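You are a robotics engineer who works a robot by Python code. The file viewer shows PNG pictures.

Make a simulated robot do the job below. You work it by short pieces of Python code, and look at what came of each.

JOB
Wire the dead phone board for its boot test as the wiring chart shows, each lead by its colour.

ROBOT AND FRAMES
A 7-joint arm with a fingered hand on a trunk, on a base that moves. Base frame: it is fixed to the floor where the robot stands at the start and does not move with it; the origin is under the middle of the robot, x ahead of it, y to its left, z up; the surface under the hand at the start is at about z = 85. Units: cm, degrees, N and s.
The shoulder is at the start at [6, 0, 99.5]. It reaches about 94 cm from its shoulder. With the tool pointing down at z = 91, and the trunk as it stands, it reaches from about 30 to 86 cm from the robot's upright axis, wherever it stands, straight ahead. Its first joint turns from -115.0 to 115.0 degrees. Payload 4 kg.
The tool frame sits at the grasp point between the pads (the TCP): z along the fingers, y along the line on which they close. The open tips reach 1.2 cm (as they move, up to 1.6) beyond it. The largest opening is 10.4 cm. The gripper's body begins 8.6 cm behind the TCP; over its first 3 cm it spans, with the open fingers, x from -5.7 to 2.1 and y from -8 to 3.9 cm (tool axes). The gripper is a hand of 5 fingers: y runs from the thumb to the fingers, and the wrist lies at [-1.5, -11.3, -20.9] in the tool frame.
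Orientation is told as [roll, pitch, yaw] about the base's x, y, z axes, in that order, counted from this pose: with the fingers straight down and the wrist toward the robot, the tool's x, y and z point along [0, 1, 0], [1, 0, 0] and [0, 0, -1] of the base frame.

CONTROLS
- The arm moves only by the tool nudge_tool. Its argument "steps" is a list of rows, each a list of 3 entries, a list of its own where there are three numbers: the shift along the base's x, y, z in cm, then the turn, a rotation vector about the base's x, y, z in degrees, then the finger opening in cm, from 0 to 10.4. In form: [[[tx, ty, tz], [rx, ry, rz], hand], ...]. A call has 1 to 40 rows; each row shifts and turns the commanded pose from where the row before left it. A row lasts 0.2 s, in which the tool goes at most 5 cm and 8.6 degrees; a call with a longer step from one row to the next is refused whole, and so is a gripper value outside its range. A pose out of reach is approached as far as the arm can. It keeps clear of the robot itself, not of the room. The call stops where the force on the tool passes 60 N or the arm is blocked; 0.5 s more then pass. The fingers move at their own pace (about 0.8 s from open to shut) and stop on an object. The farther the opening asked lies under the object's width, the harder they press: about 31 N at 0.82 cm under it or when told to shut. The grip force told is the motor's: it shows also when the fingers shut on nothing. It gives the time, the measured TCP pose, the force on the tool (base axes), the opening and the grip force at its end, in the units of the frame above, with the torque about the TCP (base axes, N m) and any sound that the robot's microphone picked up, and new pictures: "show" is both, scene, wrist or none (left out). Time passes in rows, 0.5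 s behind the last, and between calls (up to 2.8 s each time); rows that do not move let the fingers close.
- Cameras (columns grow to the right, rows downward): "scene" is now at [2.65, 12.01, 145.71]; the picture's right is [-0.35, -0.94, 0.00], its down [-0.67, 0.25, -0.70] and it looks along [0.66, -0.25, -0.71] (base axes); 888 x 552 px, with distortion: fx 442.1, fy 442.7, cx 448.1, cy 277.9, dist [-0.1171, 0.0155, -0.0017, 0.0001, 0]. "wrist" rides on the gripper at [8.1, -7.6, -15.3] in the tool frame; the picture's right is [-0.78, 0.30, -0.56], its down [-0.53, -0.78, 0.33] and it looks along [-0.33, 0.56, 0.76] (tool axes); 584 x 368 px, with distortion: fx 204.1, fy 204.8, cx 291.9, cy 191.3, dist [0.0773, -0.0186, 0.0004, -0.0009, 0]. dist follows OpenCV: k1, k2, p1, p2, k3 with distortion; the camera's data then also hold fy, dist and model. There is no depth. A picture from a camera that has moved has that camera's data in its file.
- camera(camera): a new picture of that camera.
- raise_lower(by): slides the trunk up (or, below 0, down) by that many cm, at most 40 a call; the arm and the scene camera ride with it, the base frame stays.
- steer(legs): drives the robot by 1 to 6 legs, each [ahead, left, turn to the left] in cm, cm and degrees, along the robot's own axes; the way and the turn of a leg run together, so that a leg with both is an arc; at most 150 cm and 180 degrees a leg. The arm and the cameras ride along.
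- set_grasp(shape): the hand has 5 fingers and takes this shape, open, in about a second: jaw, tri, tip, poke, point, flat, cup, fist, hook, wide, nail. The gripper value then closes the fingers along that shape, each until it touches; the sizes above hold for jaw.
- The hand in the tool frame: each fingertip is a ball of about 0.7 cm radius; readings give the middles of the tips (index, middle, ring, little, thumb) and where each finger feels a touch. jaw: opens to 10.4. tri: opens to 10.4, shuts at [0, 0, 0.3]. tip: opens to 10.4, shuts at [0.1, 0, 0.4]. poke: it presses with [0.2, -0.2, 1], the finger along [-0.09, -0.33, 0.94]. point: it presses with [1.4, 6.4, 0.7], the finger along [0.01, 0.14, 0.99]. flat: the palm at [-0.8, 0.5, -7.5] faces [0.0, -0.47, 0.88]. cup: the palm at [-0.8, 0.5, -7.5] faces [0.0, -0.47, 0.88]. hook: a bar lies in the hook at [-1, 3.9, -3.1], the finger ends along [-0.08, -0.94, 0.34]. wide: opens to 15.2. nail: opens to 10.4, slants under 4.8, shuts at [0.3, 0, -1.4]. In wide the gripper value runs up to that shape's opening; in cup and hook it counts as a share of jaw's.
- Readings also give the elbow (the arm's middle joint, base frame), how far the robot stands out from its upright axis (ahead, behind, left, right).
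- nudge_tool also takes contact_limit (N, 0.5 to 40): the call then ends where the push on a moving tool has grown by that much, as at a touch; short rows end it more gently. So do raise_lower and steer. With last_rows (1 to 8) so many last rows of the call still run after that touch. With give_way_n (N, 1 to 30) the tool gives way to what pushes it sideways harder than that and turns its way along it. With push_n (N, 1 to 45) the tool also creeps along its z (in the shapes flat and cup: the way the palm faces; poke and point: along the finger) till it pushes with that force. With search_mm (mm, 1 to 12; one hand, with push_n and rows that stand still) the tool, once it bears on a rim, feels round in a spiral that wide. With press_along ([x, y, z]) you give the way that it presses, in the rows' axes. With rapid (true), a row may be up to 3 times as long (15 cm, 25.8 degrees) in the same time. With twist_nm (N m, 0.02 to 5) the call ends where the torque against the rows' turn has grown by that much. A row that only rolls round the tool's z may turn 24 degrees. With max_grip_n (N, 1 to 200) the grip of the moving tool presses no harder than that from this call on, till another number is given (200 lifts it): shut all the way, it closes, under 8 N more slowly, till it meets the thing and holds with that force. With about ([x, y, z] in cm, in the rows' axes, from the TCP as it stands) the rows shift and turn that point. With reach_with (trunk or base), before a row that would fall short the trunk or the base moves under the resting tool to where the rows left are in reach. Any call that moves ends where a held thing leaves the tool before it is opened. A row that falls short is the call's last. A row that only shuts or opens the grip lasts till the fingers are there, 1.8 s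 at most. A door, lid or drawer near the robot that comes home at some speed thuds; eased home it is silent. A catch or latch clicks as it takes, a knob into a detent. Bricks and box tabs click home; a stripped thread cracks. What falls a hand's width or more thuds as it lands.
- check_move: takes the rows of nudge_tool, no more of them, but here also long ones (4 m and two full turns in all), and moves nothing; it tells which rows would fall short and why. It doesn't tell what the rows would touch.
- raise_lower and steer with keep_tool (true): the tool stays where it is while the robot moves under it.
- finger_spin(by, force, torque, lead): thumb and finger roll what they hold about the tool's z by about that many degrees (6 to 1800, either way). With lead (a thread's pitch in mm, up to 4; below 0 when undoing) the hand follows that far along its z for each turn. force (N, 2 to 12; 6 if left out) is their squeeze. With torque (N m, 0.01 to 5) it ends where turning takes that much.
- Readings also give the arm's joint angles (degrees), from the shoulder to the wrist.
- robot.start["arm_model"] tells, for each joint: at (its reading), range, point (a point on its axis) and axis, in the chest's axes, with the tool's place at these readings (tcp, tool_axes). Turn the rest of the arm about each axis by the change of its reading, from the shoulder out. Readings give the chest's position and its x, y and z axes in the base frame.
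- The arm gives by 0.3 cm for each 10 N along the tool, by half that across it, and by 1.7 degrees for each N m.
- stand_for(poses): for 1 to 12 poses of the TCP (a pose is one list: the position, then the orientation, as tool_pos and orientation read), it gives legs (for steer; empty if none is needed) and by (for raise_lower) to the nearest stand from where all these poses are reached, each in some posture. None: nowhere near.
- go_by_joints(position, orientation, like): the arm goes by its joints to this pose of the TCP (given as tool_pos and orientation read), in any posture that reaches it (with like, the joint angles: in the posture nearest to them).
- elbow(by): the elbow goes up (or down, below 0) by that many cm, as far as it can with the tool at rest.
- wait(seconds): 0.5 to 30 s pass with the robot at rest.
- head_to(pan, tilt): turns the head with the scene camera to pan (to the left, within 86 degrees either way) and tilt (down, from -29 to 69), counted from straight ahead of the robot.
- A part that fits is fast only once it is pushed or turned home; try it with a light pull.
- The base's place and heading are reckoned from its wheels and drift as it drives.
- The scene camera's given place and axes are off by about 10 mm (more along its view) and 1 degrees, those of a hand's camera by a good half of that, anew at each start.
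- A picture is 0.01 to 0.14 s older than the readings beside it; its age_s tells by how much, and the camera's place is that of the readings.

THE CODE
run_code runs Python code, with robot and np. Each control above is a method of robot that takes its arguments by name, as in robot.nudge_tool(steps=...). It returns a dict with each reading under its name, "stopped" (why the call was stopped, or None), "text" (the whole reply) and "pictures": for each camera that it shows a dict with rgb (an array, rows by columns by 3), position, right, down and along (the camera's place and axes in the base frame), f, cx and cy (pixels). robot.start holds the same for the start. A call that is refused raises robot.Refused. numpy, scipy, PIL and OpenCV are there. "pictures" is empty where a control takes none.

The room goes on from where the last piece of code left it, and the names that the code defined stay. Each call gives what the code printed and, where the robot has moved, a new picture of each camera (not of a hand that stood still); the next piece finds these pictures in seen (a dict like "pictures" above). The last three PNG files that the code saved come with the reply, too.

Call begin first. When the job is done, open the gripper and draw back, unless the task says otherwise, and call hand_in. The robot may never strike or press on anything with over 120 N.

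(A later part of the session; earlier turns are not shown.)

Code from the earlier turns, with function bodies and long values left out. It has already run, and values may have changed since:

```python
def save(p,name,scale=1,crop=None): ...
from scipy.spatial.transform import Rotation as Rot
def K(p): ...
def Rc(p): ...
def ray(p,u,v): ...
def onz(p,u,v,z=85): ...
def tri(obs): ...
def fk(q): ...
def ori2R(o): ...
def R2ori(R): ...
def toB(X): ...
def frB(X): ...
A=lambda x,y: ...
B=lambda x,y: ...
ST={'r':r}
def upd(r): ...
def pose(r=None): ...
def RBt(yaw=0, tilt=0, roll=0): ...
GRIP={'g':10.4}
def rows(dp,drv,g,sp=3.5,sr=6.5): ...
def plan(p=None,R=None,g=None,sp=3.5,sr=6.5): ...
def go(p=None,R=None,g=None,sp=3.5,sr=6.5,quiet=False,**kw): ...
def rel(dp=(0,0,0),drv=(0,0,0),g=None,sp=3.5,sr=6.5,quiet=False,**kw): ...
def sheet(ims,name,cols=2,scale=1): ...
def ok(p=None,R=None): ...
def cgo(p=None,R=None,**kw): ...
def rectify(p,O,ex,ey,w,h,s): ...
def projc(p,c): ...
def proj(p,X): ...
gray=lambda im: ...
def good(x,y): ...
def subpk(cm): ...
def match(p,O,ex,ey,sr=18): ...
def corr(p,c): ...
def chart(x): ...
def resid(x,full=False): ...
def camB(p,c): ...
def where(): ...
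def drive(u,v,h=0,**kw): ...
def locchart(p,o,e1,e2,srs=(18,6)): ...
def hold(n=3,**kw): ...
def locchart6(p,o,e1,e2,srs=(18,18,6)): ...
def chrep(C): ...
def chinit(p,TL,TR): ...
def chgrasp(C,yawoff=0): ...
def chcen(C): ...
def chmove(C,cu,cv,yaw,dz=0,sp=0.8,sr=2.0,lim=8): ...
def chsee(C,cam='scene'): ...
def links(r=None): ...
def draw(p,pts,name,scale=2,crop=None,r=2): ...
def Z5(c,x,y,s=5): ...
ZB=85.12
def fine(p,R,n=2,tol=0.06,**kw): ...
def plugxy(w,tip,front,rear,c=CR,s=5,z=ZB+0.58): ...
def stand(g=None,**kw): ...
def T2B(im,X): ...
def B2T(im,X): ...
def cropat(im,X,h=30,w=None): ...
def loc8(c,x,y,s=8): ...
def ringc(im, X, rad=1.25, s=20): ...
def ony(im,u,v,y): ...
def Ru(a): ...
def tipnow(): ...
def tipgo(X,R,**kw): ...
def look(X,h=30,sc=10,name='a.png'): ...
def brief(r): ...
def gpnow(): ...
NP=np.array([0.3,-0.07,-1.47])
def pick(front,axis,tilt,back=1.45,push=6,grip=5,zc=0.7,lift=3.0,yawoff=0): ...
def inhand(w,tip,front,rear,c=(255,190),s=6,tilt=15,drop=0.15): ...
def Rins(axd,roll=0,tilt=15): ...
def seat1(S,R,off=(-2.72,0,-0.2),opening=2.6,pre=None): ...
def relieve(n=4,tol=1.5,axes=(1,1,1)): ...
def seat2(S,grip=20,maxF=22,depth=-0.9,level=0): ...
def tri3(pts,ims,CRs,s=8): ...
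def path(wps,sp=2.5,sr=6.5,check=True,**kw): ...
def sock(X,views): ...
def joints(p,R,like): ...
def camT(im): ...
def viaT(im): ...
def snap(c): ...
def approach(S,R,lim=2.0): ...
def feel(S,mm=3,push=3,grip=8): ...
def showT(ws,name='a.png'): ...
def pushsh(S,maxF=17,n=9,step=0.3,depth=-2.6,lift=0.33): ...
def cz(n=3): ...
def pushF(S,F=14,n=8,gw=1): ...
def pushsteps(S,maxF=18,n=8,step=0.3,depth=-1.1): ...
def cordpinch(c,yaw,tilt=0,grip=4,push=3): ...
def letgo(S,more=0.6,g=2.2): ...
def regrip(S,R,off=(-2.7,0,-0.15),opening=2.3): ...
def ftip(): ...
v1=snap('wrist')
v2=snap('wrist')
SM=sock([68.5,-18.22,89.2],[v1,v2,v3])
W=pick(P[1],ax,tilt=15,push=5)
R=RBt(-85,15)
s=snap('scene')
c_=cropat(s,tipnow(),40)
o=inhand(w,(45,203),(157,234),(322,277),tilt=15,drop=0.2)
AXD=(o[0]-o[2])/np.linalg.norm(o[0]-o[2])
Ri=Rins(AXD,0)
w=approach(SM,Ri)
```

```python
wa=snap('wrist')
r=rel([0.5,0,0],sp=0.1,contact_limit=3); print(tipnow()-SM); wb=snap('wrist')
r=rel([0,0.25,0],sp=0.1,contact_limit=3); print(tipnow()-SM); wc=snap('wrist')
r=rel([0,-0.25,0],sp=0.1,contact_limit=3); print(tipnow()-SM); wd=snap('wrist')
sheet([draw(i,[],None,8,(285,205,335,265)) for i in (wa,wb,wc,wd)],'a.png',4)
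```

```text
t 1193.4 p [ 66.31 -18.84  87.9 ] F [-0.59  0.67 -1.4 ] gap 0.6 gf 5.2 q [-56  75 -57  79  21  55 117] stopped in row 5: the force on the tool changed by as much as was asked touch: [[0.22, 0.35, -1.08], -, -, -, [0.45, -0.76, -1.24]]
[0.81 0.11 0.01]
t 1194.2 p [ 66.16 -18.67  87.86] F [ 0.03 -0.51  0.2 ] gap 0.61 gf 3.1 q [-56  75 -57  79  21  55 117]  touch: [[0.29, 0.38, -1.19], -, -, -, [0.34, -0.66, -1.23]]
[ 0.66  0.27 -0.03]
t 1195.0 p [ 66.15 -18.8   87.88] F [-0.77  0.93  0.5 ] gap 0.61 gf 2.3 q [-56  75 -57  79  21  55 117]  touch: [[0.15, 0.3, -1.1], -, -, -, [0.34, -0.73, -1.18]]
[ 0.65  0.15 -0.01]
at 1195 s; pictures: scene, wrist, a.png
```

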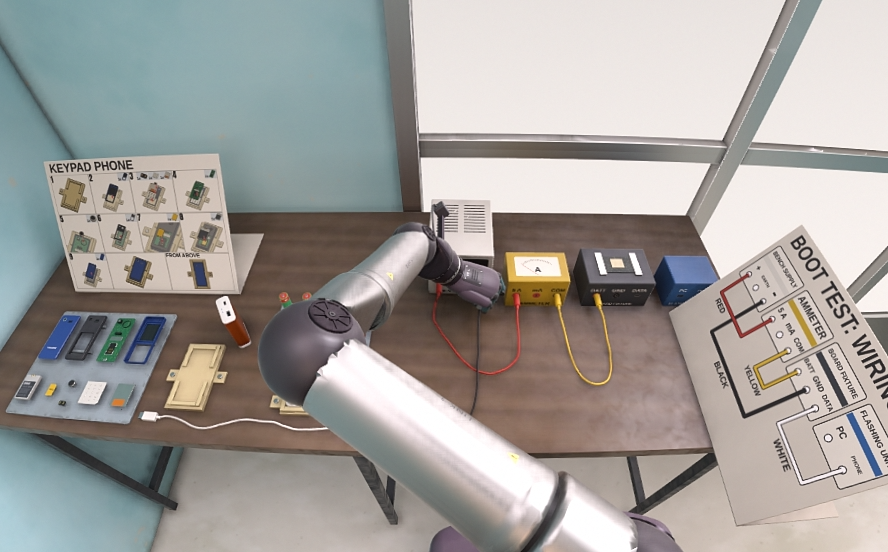

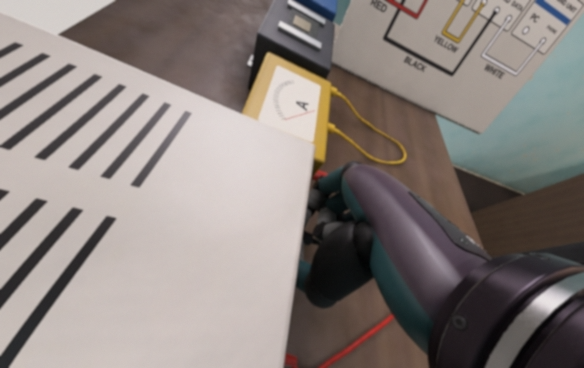

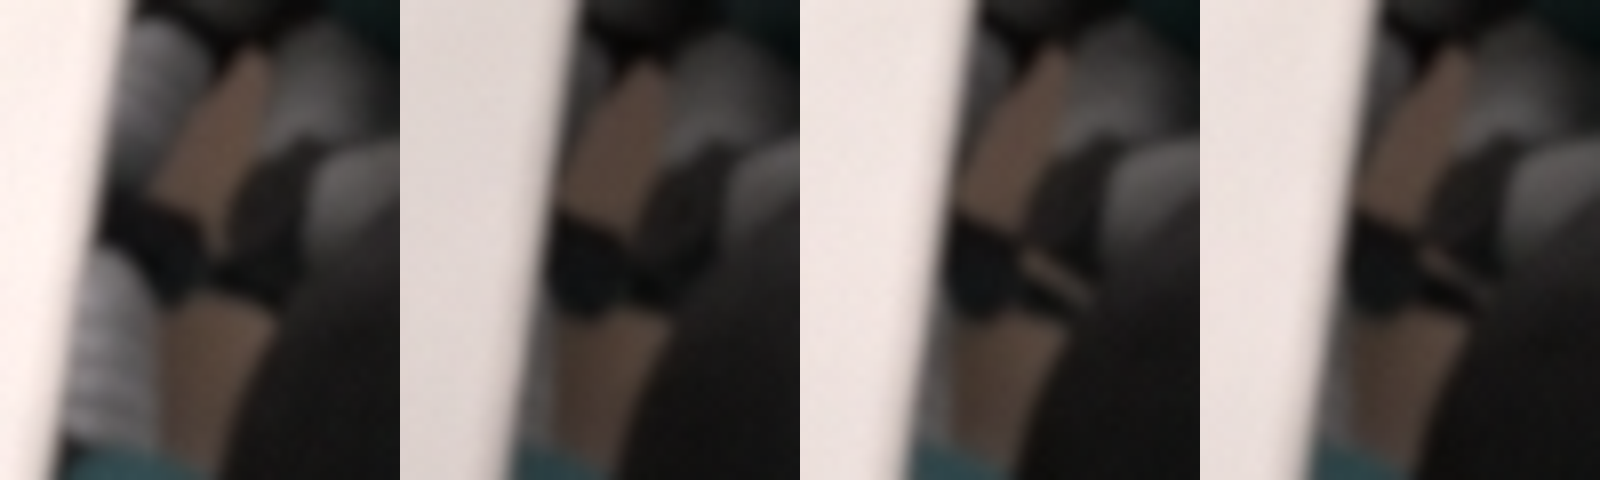

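```python
p,R=pose(); y=R[:,1]
pv=p+R@NP
D=Rot.from_rotvec(y*np.radians(14)).as_matrix()
R2=D@R
if R2[2,0]<R[2,0]: R2=D.T@R
print(R[:,0],R2[:,0])
cgo(pv-R2@NP,R2,sp=0.3,sr=1.5,contact_limit=3)
w=snap('wrist'); save(draw(w,[SM],None,8,(235,185,335,275)),'a.png')
```

```text
[ 0.95 -0.16  0.26] [ 0.86 -0.15  0.49]
t 1197.5 p [ 66.48 -18.95  87.86] F [-0.06  0.61 -0.2 ] gap 0.6 gf 3.4 q [-64  79 -61  87  23  43 127]  touch: [[0.23, 0.39, -1.07], -, -, -, [0.52, -0.75, -0.97]]
at 1197 s; pictures: scene, wrist, a.png
```

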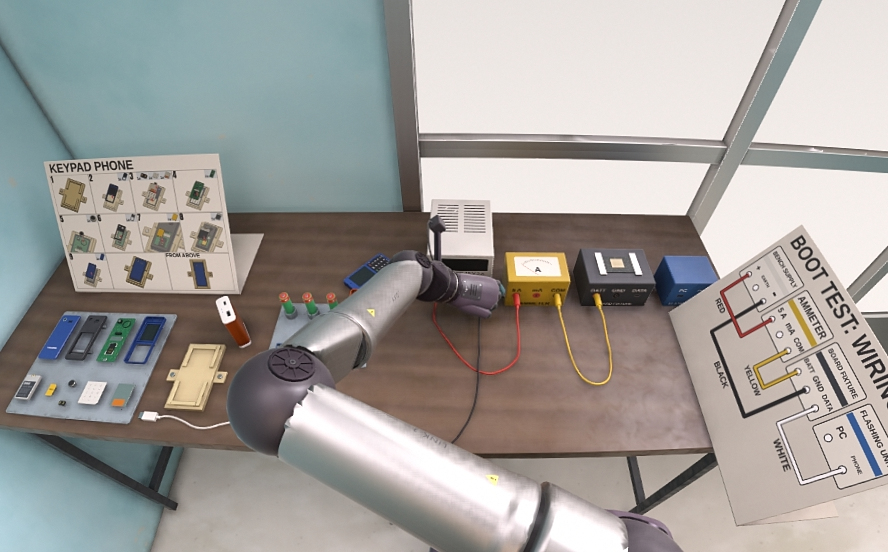

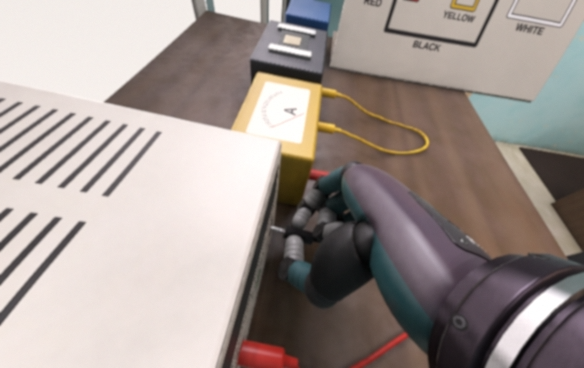

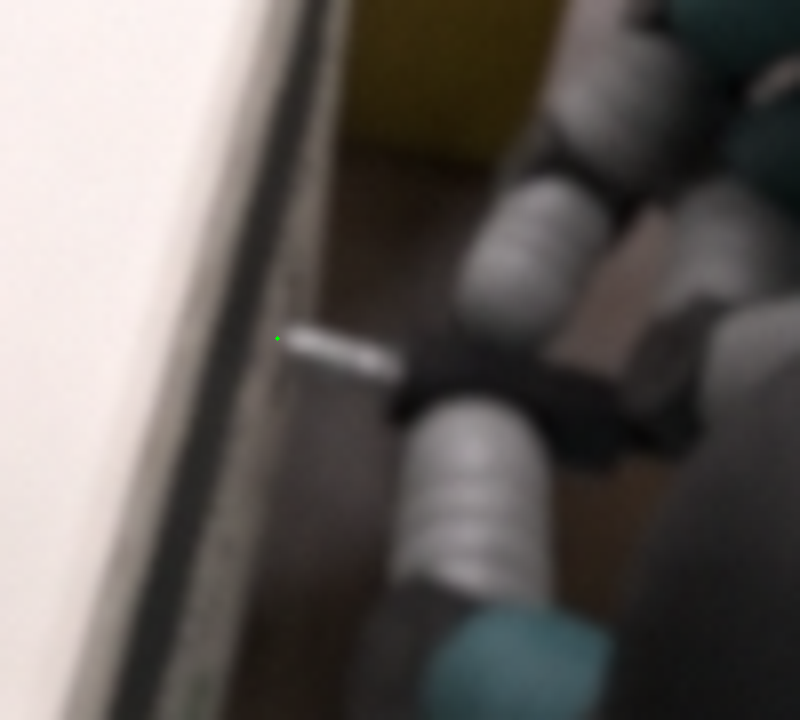

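```python
c_=(235,185)
for a in [(283,335),(402,366),(610,430)]:
    print(onz(w,*Z5(c_,*a,8),89.2)-SM)
p,R=pose(); print(p+R@NP-SM, w['position'])
save(draw(w,[SM,SM+[0,0.7,0],SM+[0,-.7,0],SM+[0,4.2,0],SM+[0,8.4,0]],None,12,(245,200,315,290),r=2),'a.png')
```

```text
[-0.06 -0.05  0.  ]
[-1.41  0.09  0.  ]
[-3.77  0.43  0.  ]
[-2.53  0.08  0.09] [ 67.63 -11.34 106.06]
at 1197 s; pictures: a.png
```

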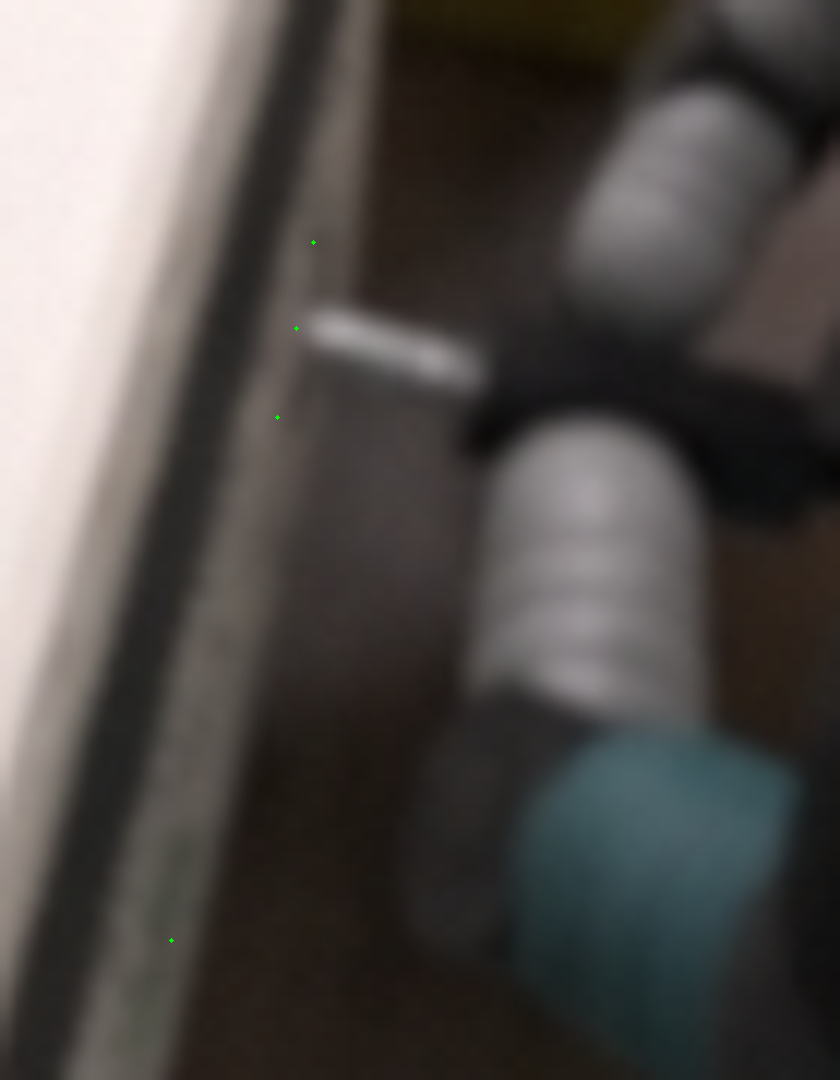

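```python
r=rel([0.45,-0.12,0],sp=0.1,contact_limit=3.5,max_grip_n=8)
wa=snap('wrist')
r=rel(g=2.2,quiet=True); wb=snap('wrist')
p,R=pose()
go(p-R[:,2]*4+[-1,0,0],sp=0.7,contact_limit=3,quiet=True)
wc=snap('wrist'); s=snap('scene')
sheet([draw(i,[SM],None,6,cropat(i,SM+[-1.5,0,0],40)) for i in (wa,wb,wc)],'a.png',3)
```

```text
t 1199.0 p [ 66.67 -19.01  88.05] F [-2.45  1.41  0.2 ] gap 0.51 gf 7.7 q [-64  79 -62  87  23  43 127] stopped in row 5: the force on the tool changed by as much as was asked touch: [[0.05, 0.42, -1.01], -, -, -, [0.51, -0.86, -0.87]]
at 1203 s; pictures: scene, wrist, a.png
```

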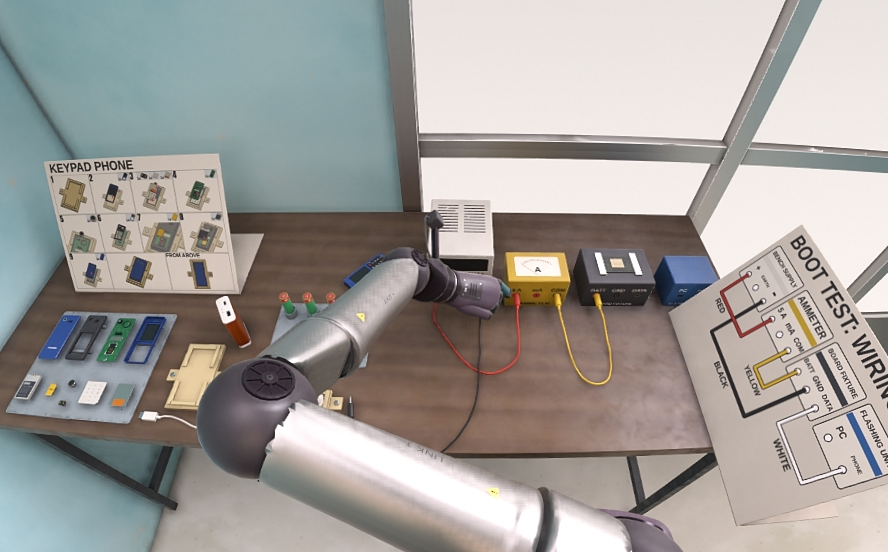

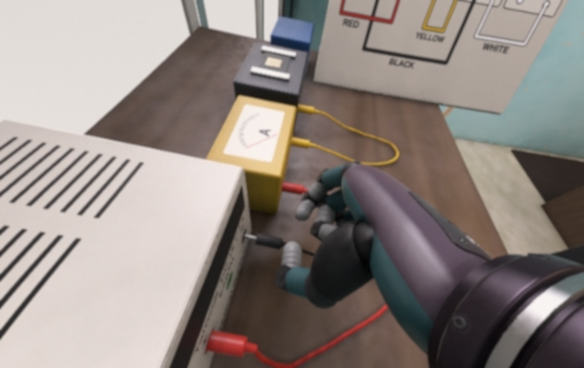

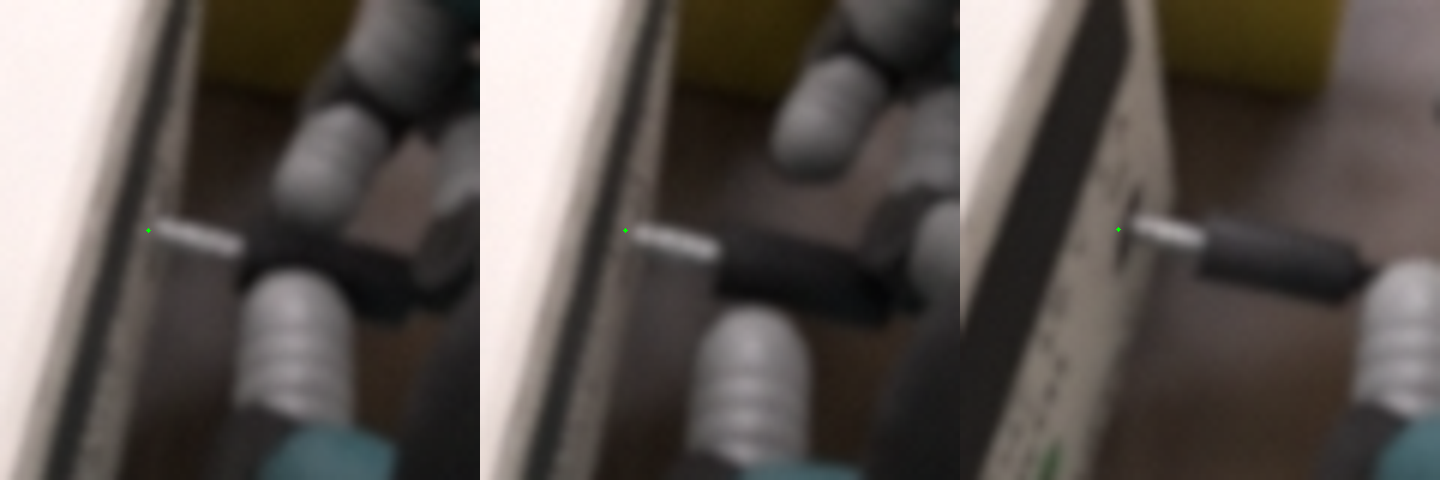

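```python
Rz=lambda a: Rot.from_rotvec([0,0,np.radians(a)]).as_matrix()
Ry=Rz(-13)@Ru(0)@RBt(-90,25)
w=regrip(SM,Ry,off=(-2.75,-0.05,-0.2))
```

```text
t 1207.5 p [ 63.84 -18.81  96.41] F [-0.3   0.39 -0.04] gap 2.06 gf 0.0 q [-66  68 -66  90  19  54 122] 
t 1210.5 p [ 65.44 -18.93  89.13] F [ 1.09  1.33 -0.8 ] gap 2.06 gf 0.1 q [-62  76 -61  85  22  50 126] 
t 1210.8 p [ 65.42 -18.94  89.11] F [ 0.69  0.01 -0.41] gap 2.06 gf 0.1 q [-62  76 -61  85  22  50 126] 
[-2.66  0.13 -0.23] elbow [ 27.99   2.64 123.16]
at 1211 s; pictures: scene, wrist, a.png
```

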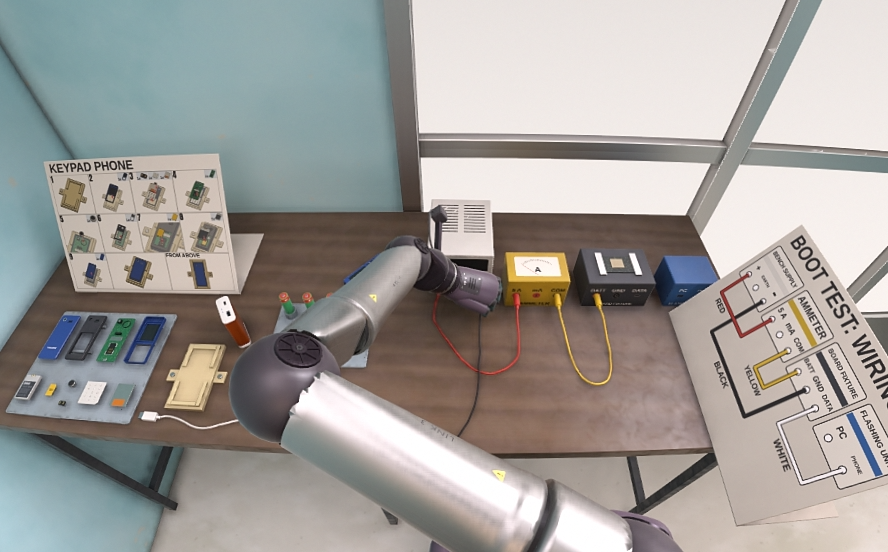

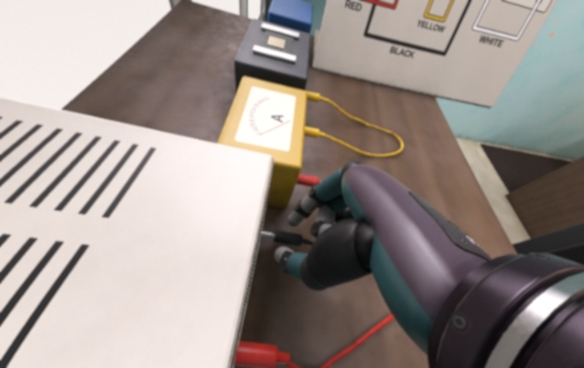

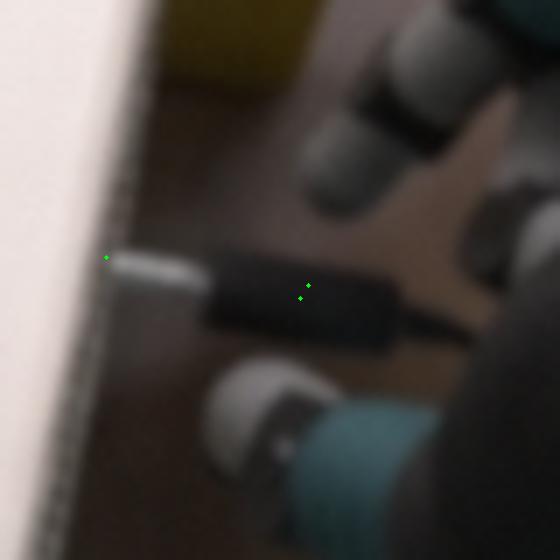

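```python
rel([-0.15,0,0],quiet=True)
rel(g=0,max_grip_n=17); cz(2); rel([0.1,0,0.15])
ok_=pushsteps(SM,n=9,depth=-1.1,maxF=14); print(ok_)
```

```text
t 1213.3 p [ 65.64 -18.92  89.29] F [0.05 0.18 0.29] gap 0.59 gf 17.3 q [-62  76 -61  85  22  50 126]  touch: [[-0.01, 0.48, 0.41], -, -, -, [0.04, -0.74, 0.34]]
touch [[-0.045, 0.44, 0.33999999999999997], [0.035, -0.775, 0.28500000000000003]] tips [[0.07, 0.74, 0.4], [-0.06, -1.15, 0.23]] gap 0.59 gf 16.9
t 1214.6 p [ 65.61 -18.85  89.42] F [-0.6  -0.47 -0.2 ] gap 0.59 gf 17.0 q [-62  76 -61  85  22  50 126]  touch: [[0.04, 0.43, 0.24], -, -, -, [-0.03, -0.86, 0.35]]
    [-2.57  0.05  0.01] [-3.7   0.67 -0.6 ] 0.58 ([-0.01, 0.38, 0.33], [-0.02, -0.83, 0.3]) 
    [-2.48 -0.06 -0.05] [-5.97  1.4   0.  ] 0.58 ([0.04, 0.4, 0.32], [0.01, -0.8, 0.33]) 
    [-2.08 -0.02 -0.05] [-6.89  1.78  0.6 ] 0.58 ([-0.03, 0.32, 0.41], [0.04, -0.77, 0.32]) 
    [-2.01  0.09 -0.12] [-11.84   1.69   0.5 ] 0.58 ([0.05, 0.52, 0.45], [-0.09, -0.66, 0.32]) 
    [-1.82  0.02 -0.09] [-13.73   2.95   0.6 ] 0.58 ([0.12, 0.47, 0.38], [-0.16, -0.64, 0.29]) 
    [-1.6   0.03  0.12] [-14.8    3.07   1.4 ] 0.61 ([0.04, 0.52, 0.49], [-0.07, -0.7, 0.37]) 
t 1222.5 p [ 66.44 -18.64  89.53] F [1.03 1.93 1.5 ] gap 0.59 gf 17.6 q [-61  77 -61  83  22  51 125]  touch: [[0.15, 0.54, 0.44], -, -, -, [0.33, -0.74, 0.28]]
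eased [-1.91  0.26  0.07]
False
at 1223 s; pictures: scene, wrist, b.png
```

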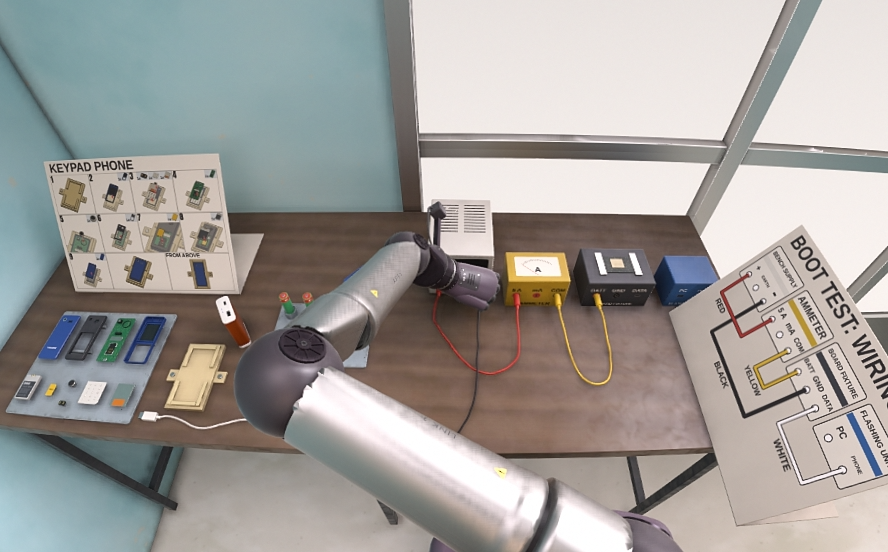

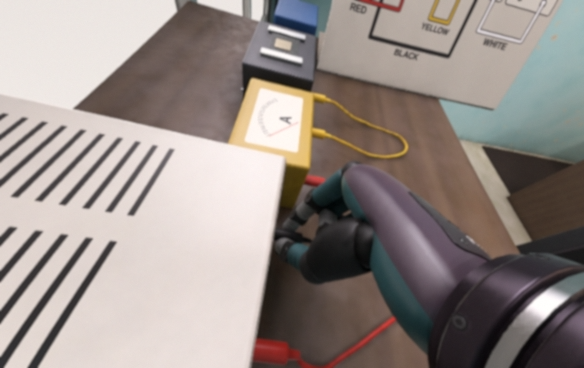

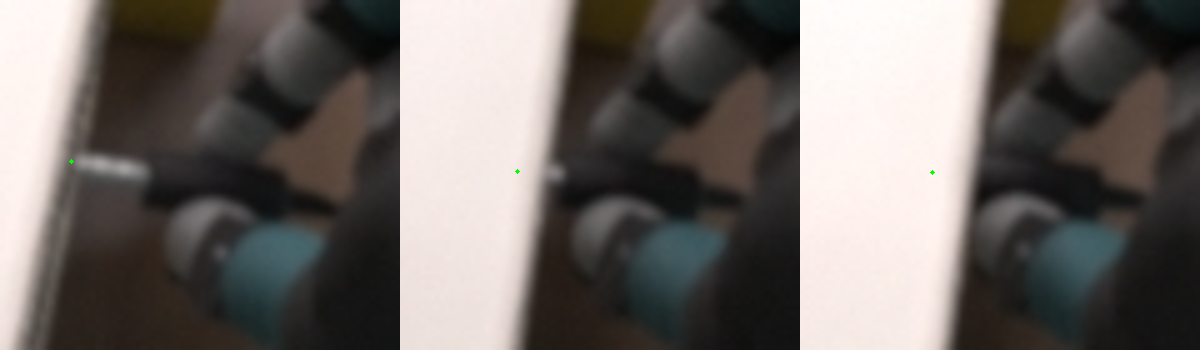

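```python
rel(g=2.4,quiet=True); hold(2)
p,R=pose(); go(p-R[:,2]*4+[-2.5,0,0],sp=0.7,contact_limit=3,quiet=True)
wa=snap('wrist')
cgo([57,-20,92],RBt(-60,25),sp=1,sr=4,contact_limit=3); wb=snap('wrist')
sheet([draw(i,[SM,SM+[-2.6,0,0],SM+[0,4.2,0],SM+[0,8.4,0]],None,7,cropat(i,SM+[-1.5,3,0],60)) for i in (wa,wb)],'a.png',2)
```

```text
t 1224.5 p [ 66.44 -18.77  89.4 ] F [-0.46 -0.17  0.09] gap 2.72 gf 0.0 q [-61  77 -61  83  22  51 126] 
t 1230.2 p [ 56.93 -20.21  91.95] F [-0.22  0.04  0.8 ] gap 2.72 gf 0.0 q [-66  52 -52 124   9  -3  94]
at 1230 s; pictures: scene, wrist, a.png
```

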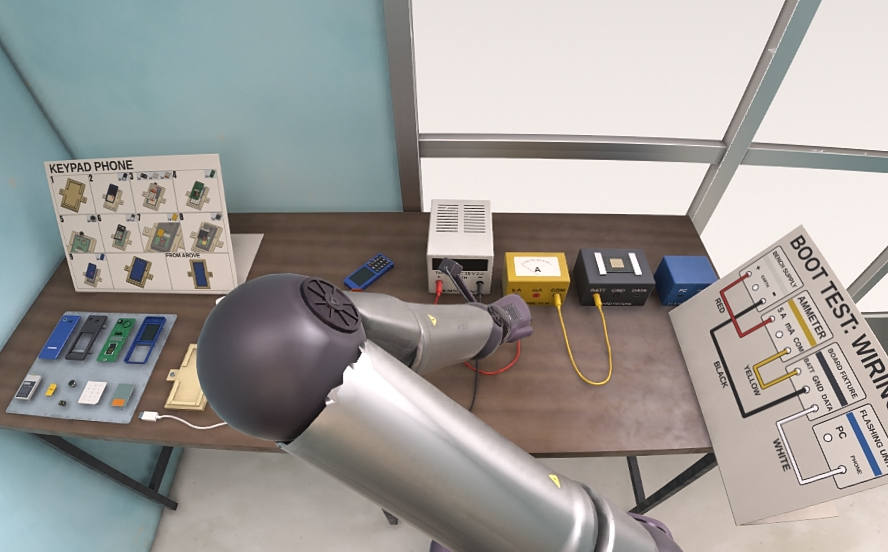

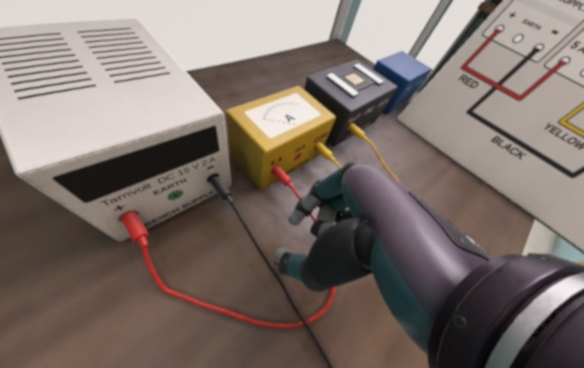

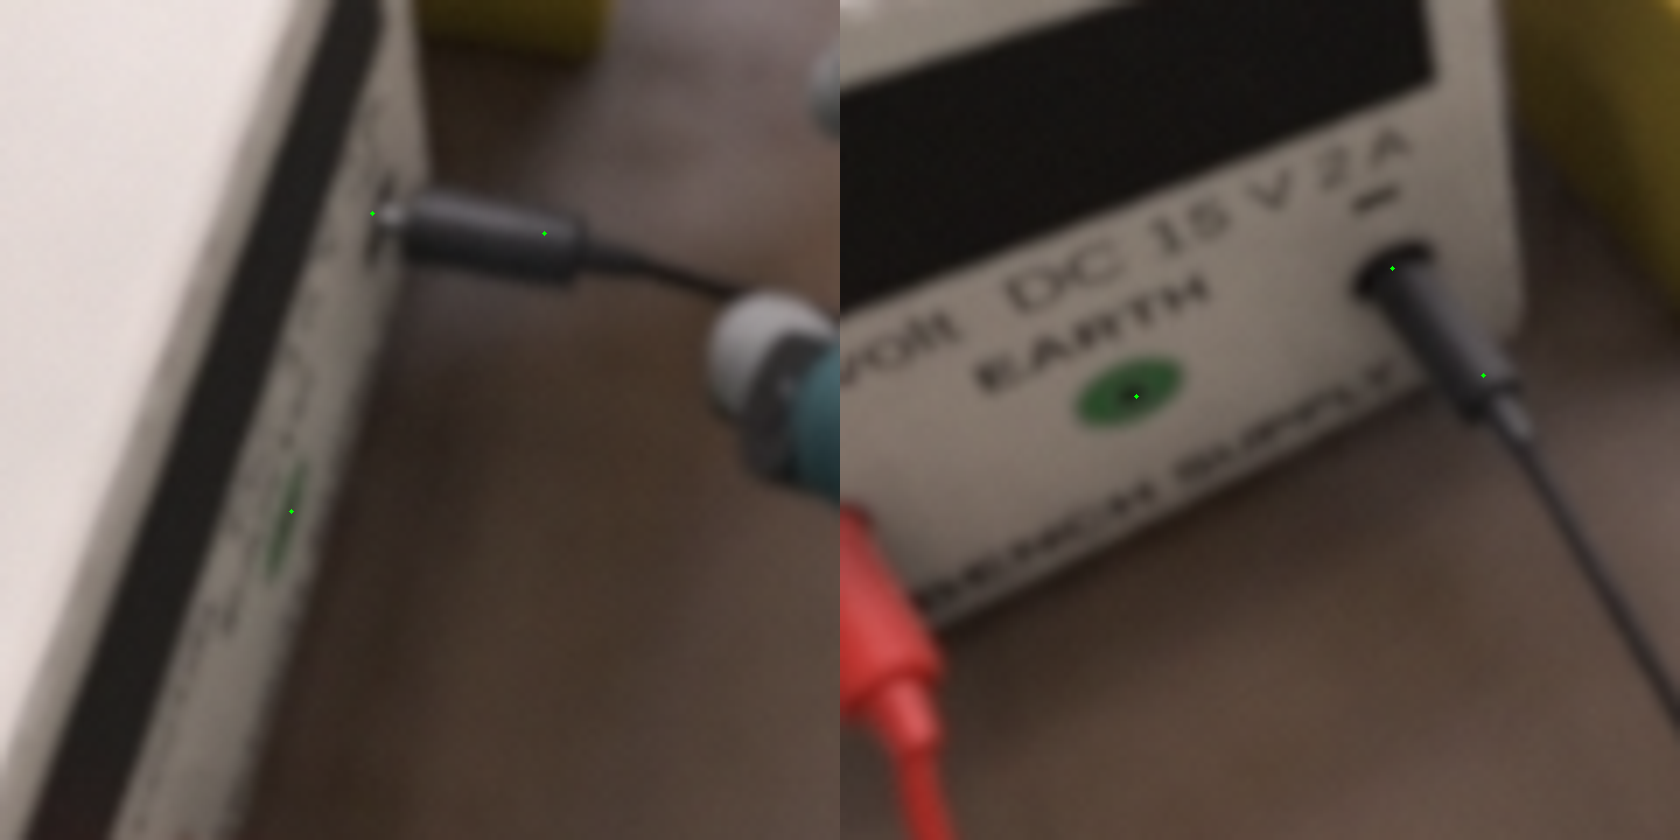

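```python
def push2(S,maxF=15,n=8,step=0.25,depth=-1.1,gain=0.03):
    WS=[snap('wrist')]; snapd=False; F=toB(robot.nudge_tool(steps=stand()*2)['mean force'])
    for i in range(n):
        lat=np.clip(F*gain,-0.1,0.1)*(np.abs(F)>1.0)
        st=rows(np.array([step,lat[1],lat[2]]),np.zeros(3),GRIP['g'],0.15,5)
        r=upd(robot.nudge_tool(steps=st,contact_limit=14)); txt=r['text']; stp=r['stopped']
        r=upd(robot.nudge_tool(steps=stand()*2)); txt+=r['text']; F=toB(r['mean force'])
        print('   ',gpnow()-S,F,r['finger_gap'],stp or '')
        WS.append(snap('wrist'))
        if 'heard' in txt: snapd=True; print([l for l in txt.split('\n') if 'heard' in l]); break
        if stp or F[0]<-maxF or (gpnow()-S)[0]>depth: break
    for i in range(10):
        F=toB(ST['r']['wrist_force'])
        if F[0]>(1.5 if snapd else -1.5): break
        lat=np.clip(F*0.012,-0.06,0.06)*(np.abs(F)>2)
        rel([-0.3 if F[0]<-4 else -0.15,lat[1],lat[2]],sp=0.15,quiet=True)
    brief(ST['r']); print('eased',gpnow()-S)
    sheet([draw(i,[S],None,5,(245,200,325,270)) for i in WS[:1]+WS[-2:]],'b.png',3)
    return snapd
SM=SM+[0,0.12,0]
Ry=Rz(-10)@Ru(0)@RBt(-90,28)
w=regrip(SM,Ry,off=(-2.2,0.05,-0.15))
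rel(g=0,max_grip_n=17); cz(2); rel([0.05,0,0.1])
ok_=push2(SM,n=8,depth=-1.1,maxF=15); print(ok_)
```

```text
t 1236.2 p [ 63.89 -18.76  96.61] F [-0.01  0.43  0.39] gap 2.33 gf 0.0 q [-70  70 -68  94  20  48 121] 
t 1239.1 p [ 66.18 -18.75  89.41] F [-0.48 -0.54 -0.4 ] gap 2.33 gf 0.1 q [-64  78 -63  88  24  45 124] 
t 1239.3 p [ 66.17 -18.72  89.41] F [ 0.1  -0.08 -0.12] gap 2.33 gf 0.0 q [-64  78 -63  88  24  45 124] 
[-2.16  0.07 -0.05] elbow [ 26.74   3.44 122.42]
t 1241.8 p [ 66.03 -18.83  89.29] F [-0.24  0.41  0.16] gap 0.51 gf 16.7 q [-64  78 -63  88  24  45 125]  touch: [[0.3, 0.46, 0.35], -, -, -, [0.08, -0.68, 0.21]]
touch [[0.33999999999999997, 0.52, 0.31], [0.08, -0.59, 0.19]] tips [[0.28, 0.92, 0.37], [0.01, -1.02, 0.29]] gap 0.5 gf 17.1
t 1243.0 p [ 66.12 -18.7   89.23] F [-0.67  0.96 -2.5 ] gap 0.48 gf 16.7 q [-64  78 -63  88  24  45 124]  touch: [[0.27, 0.54, 0.29], -, -, -, [0.21, -0.61, 0.21]]
    [-2.24  0.13 -0.19] [-7.09  1.51 -0.91] 0.48 
    [-2.12  0.01 -0.24] [-10.98   1.31  -0.14] 0.48 
    [-1.94  0.24 -0.1 ] [-12.79   1.22  -1.36] 0.48 
    [-1.66  0.13 -0.26] [-11.89   1.75  -0.22] 0.46 
['heard: snaptime_s: 1249.0']
t 1251.5 p [ 66.36 -18.51  89.26] F [ 2.49  0.77 -0.6 ] gap 0.36 gf 17.3 q [-64  78 -63  87  24  45 125]  touch: [[0.19, 0.56, 0.19], -, -, -, [0.41, -0.49, 0.2]]
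eased [-1.97  0.29 -0.19]
True
at 1252 s; pictures: scene, wrist, a.png, b.png
```

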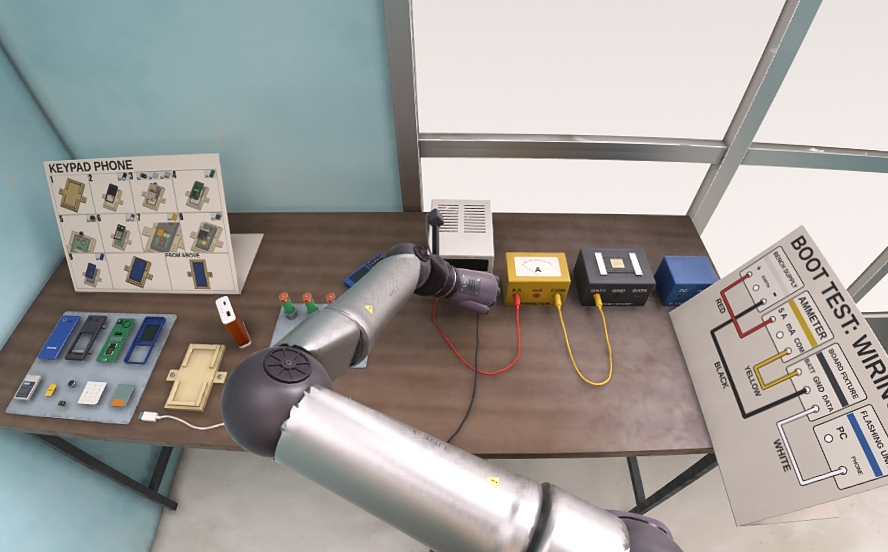

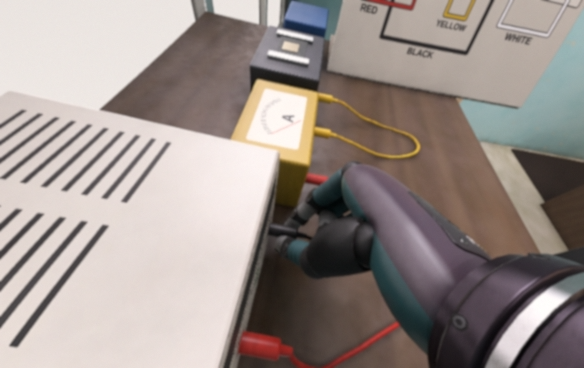

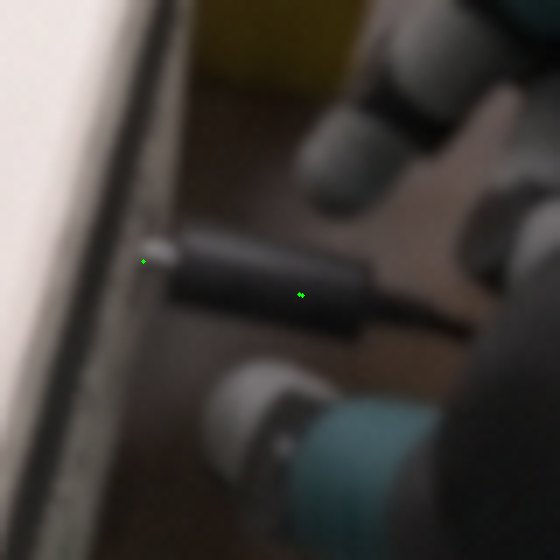

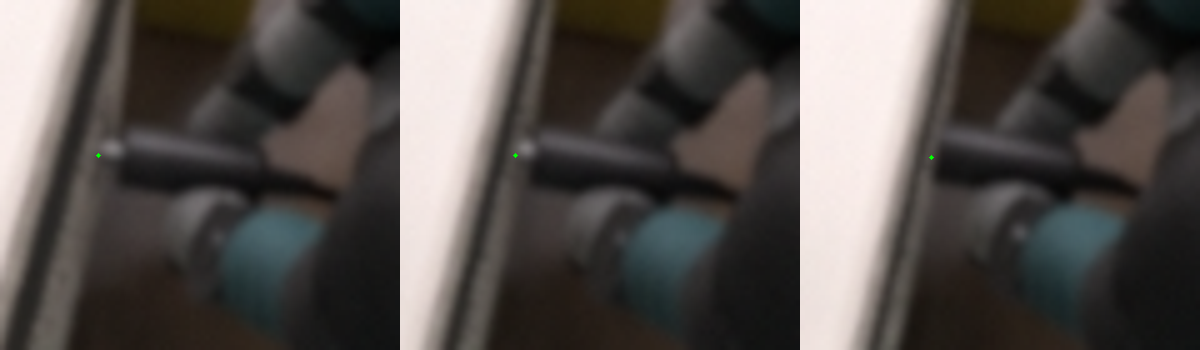

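```python
rel(g=2.4,quiet=True); hold(2)
p,R=pose(); go(p-R[:,2]*4+[-2.5,0,0],sp=0.7,contact_limit=3,quiet=True)
wa=snap('wrist')
cgo([54,-14,100],RBt(-70,15),sp=2,sr=4)
drive(-6,-22,0)
upd(robot.set_grasp(shape='nail')); rel(g=2.0,quiet=True)
cgo([42,-6,95],RBt(-20,5),sp=2,sr=4); print(links())
w=snap('wrist'); save(draw(wa,[SM],None,7,cropat(wa,SM+[-1.5,3,0],50)),'b.png'); save(w,'a.png',3)
```

```text
t 1254.0 p [ 66.28 -18.57  89.26] F [-0.12 -0.13  0.18] gap 2.61 gf 0.1 q [-64  78 -63  87  24  45 125] 
t 1259.1 p [ 53.96 -14.08  99.98] F [0.39 0.1  0.5 ] gap 2.61 gf 0.2 q [-86  49 -68 113  10  36  98] 
base (array([ -5.56, -22.36]), -0.5) None
t 1267.0 p [42.09 -6.02 94.93] F [ 0.31  0.39 -0.3 ] gap 2.11 gf 0.1 q [-68  38 -46 121  -7   4  63] 
[[  0.41 -22.07 105.13]
 [  0.42 -22.06 115.13]
 [  2.78 -16.07 123.44]
 [  8.31  -2.11 142.8 ]
 [ 15.37  -3.13 134.16]
 [ 30.35  -5.3  115.8 ]
 [ 34.44  -6.29 110.2 ]]
at 1267 s; pictures: scene, wrist, b.png, a.png
```

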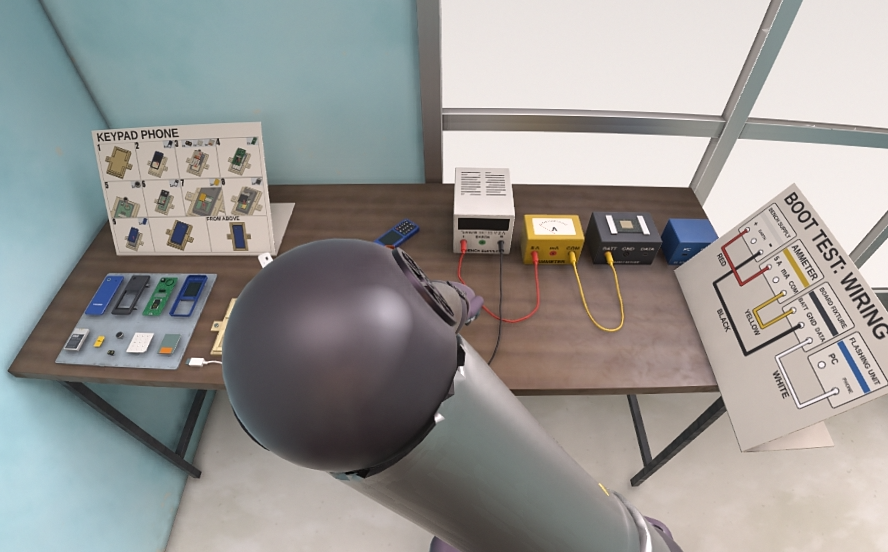

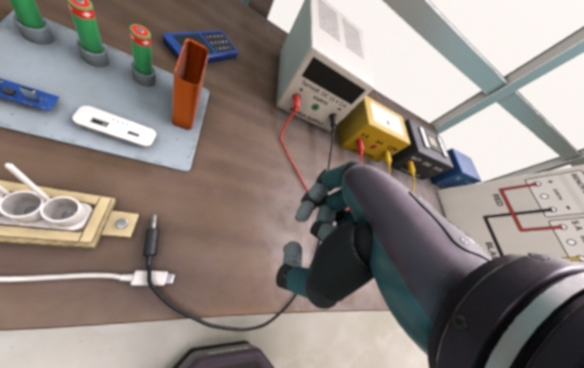

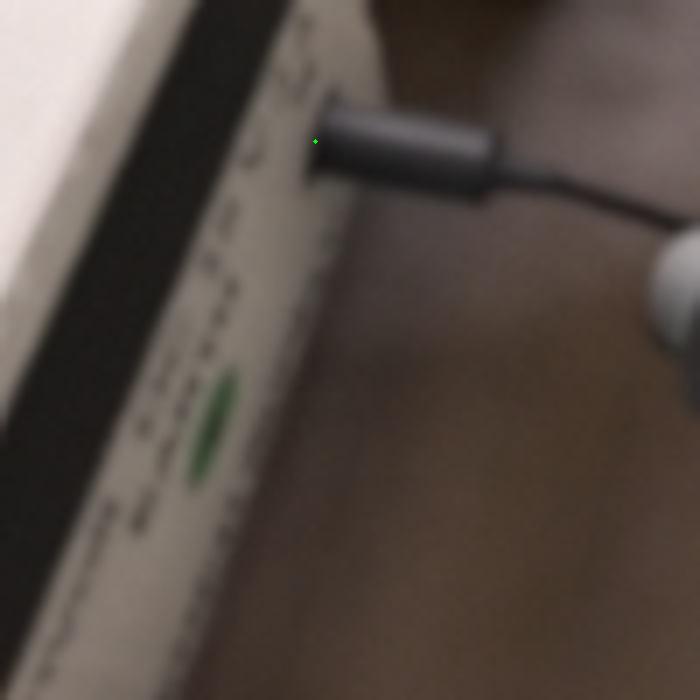

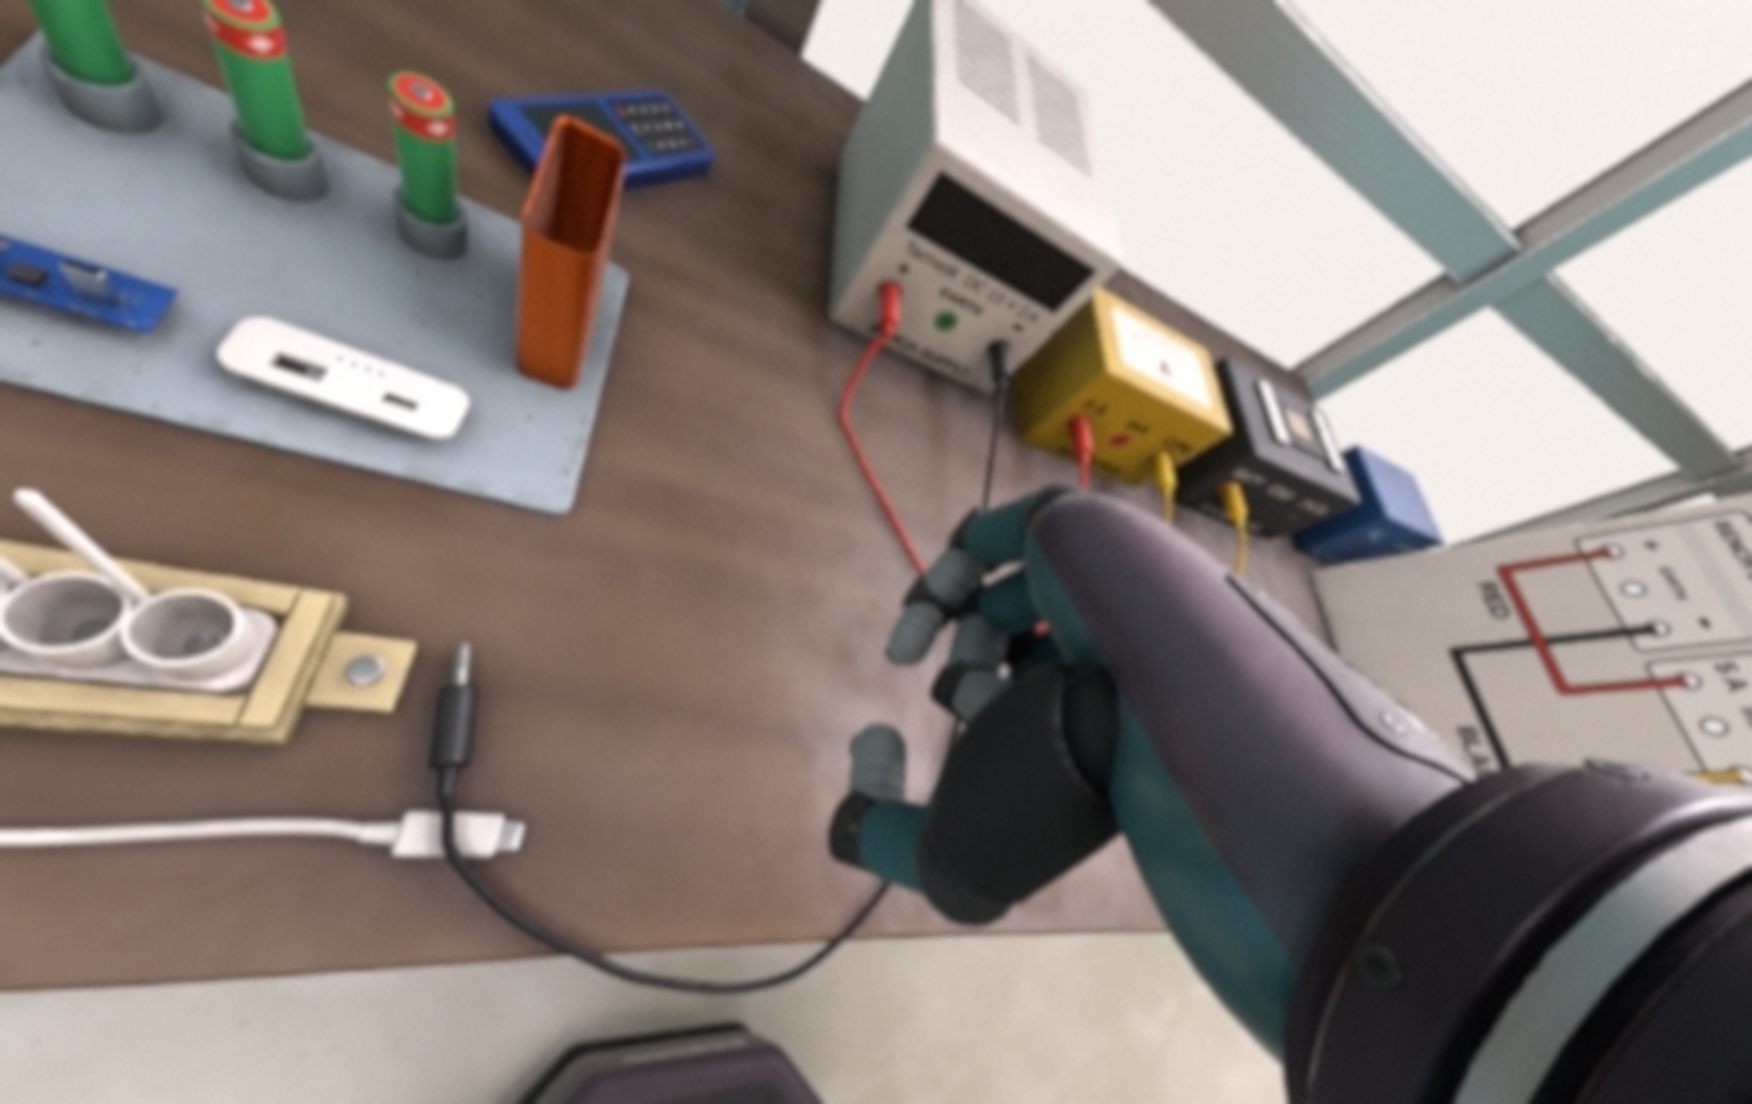

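```python
for n,x,y,z in [('tip',463,645,.6),('front',459,687,.6),('rear',449,768,.6),('tabFR',393,710,.3),('tabBR',417,641,.3),('jigFR',283,742,0),('jigFRtop',275,728,1.2),('jigBRtop',333,595,1.2),('cup',240,630,3),('usb r',393,835,.4),('usb f',500,834,.4),('usb tip',525,835,.4),('usb side',420,811,.7),('usb side',420,856,.7)]:
    print(n,onz(w,x/3,y/3,ZB+z))
```

```text
tip [45.09  5.51 85.72]
front [43.6   5.26 85.72]
rear [40.93  4.86 85.72]
tabFR [42.73  6.83 85.42]
tabBR [45.13  6.83 85.42]
jigFR [41.6   9.18 85.12]
jigFRtop [41.79  9.22 86.32]
jigBRtop [46.05  9.18 86.32]
cup [44.06 10.32 88.12]
usb r [38.94  5.76 85.52]
usb f [38.95  2.94 85.52]
usb tip [38.91  2.21 85.52]
usb side [39.61  5.26 85.82]
usb side [38.33  4.9  85.82]
at 1267 s; pictures: none, as the robot has not moved
```

```python
P0=[onz(w,x/3,y/3,ZB+0.6) for x,y in [(463,645),(459,687),(449,768)]]
ax=P0[0]-P0[2]; yaw=np.degrees(np.arctan2(ax[1],ax[0]))-90; print(yaw)
R=RBt(yaw+14,15); c=(P0[1]+P0[2])/2
cgo(c+[0,-3,8]-R@NP,R,sp=1.5,sr=4)
cgo(c+[0,0,4]-R@NP,R,sp=1,sr=4,contact_limit=2.5)
w=snap('wrist'); print(links()); save(draw(w,P0,None,6,(210,180,350,310)),'a.png')
```

```text
-81.11810865376538
t 1270.6 p [42.53  1.94 92.23] F [-0.03  0.1   0.6 ] gap 2.11 gf 0.1 q [-87  64 -59 101  17  40 106] 
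t 1273.2 p [42.33  4.95 88.09] F [0.18 0.88 0.1 ] gap 2.11 gf 0.1 q [-87  70 -56  95  20  41 110] 
[[  0.38 -22.01 105.02]
 [  0.39 -21.99 115.02]
 [  0.96 -12.15 118.66]
 [  2.29  10.79 127.14]
 [ 11.62  11.41 120.98]
 [ 31.44  12.72 107.87]
 [ 34.42   9.39 102.47]]
at 1273 s; pictures: scene, wrist, a.png
```

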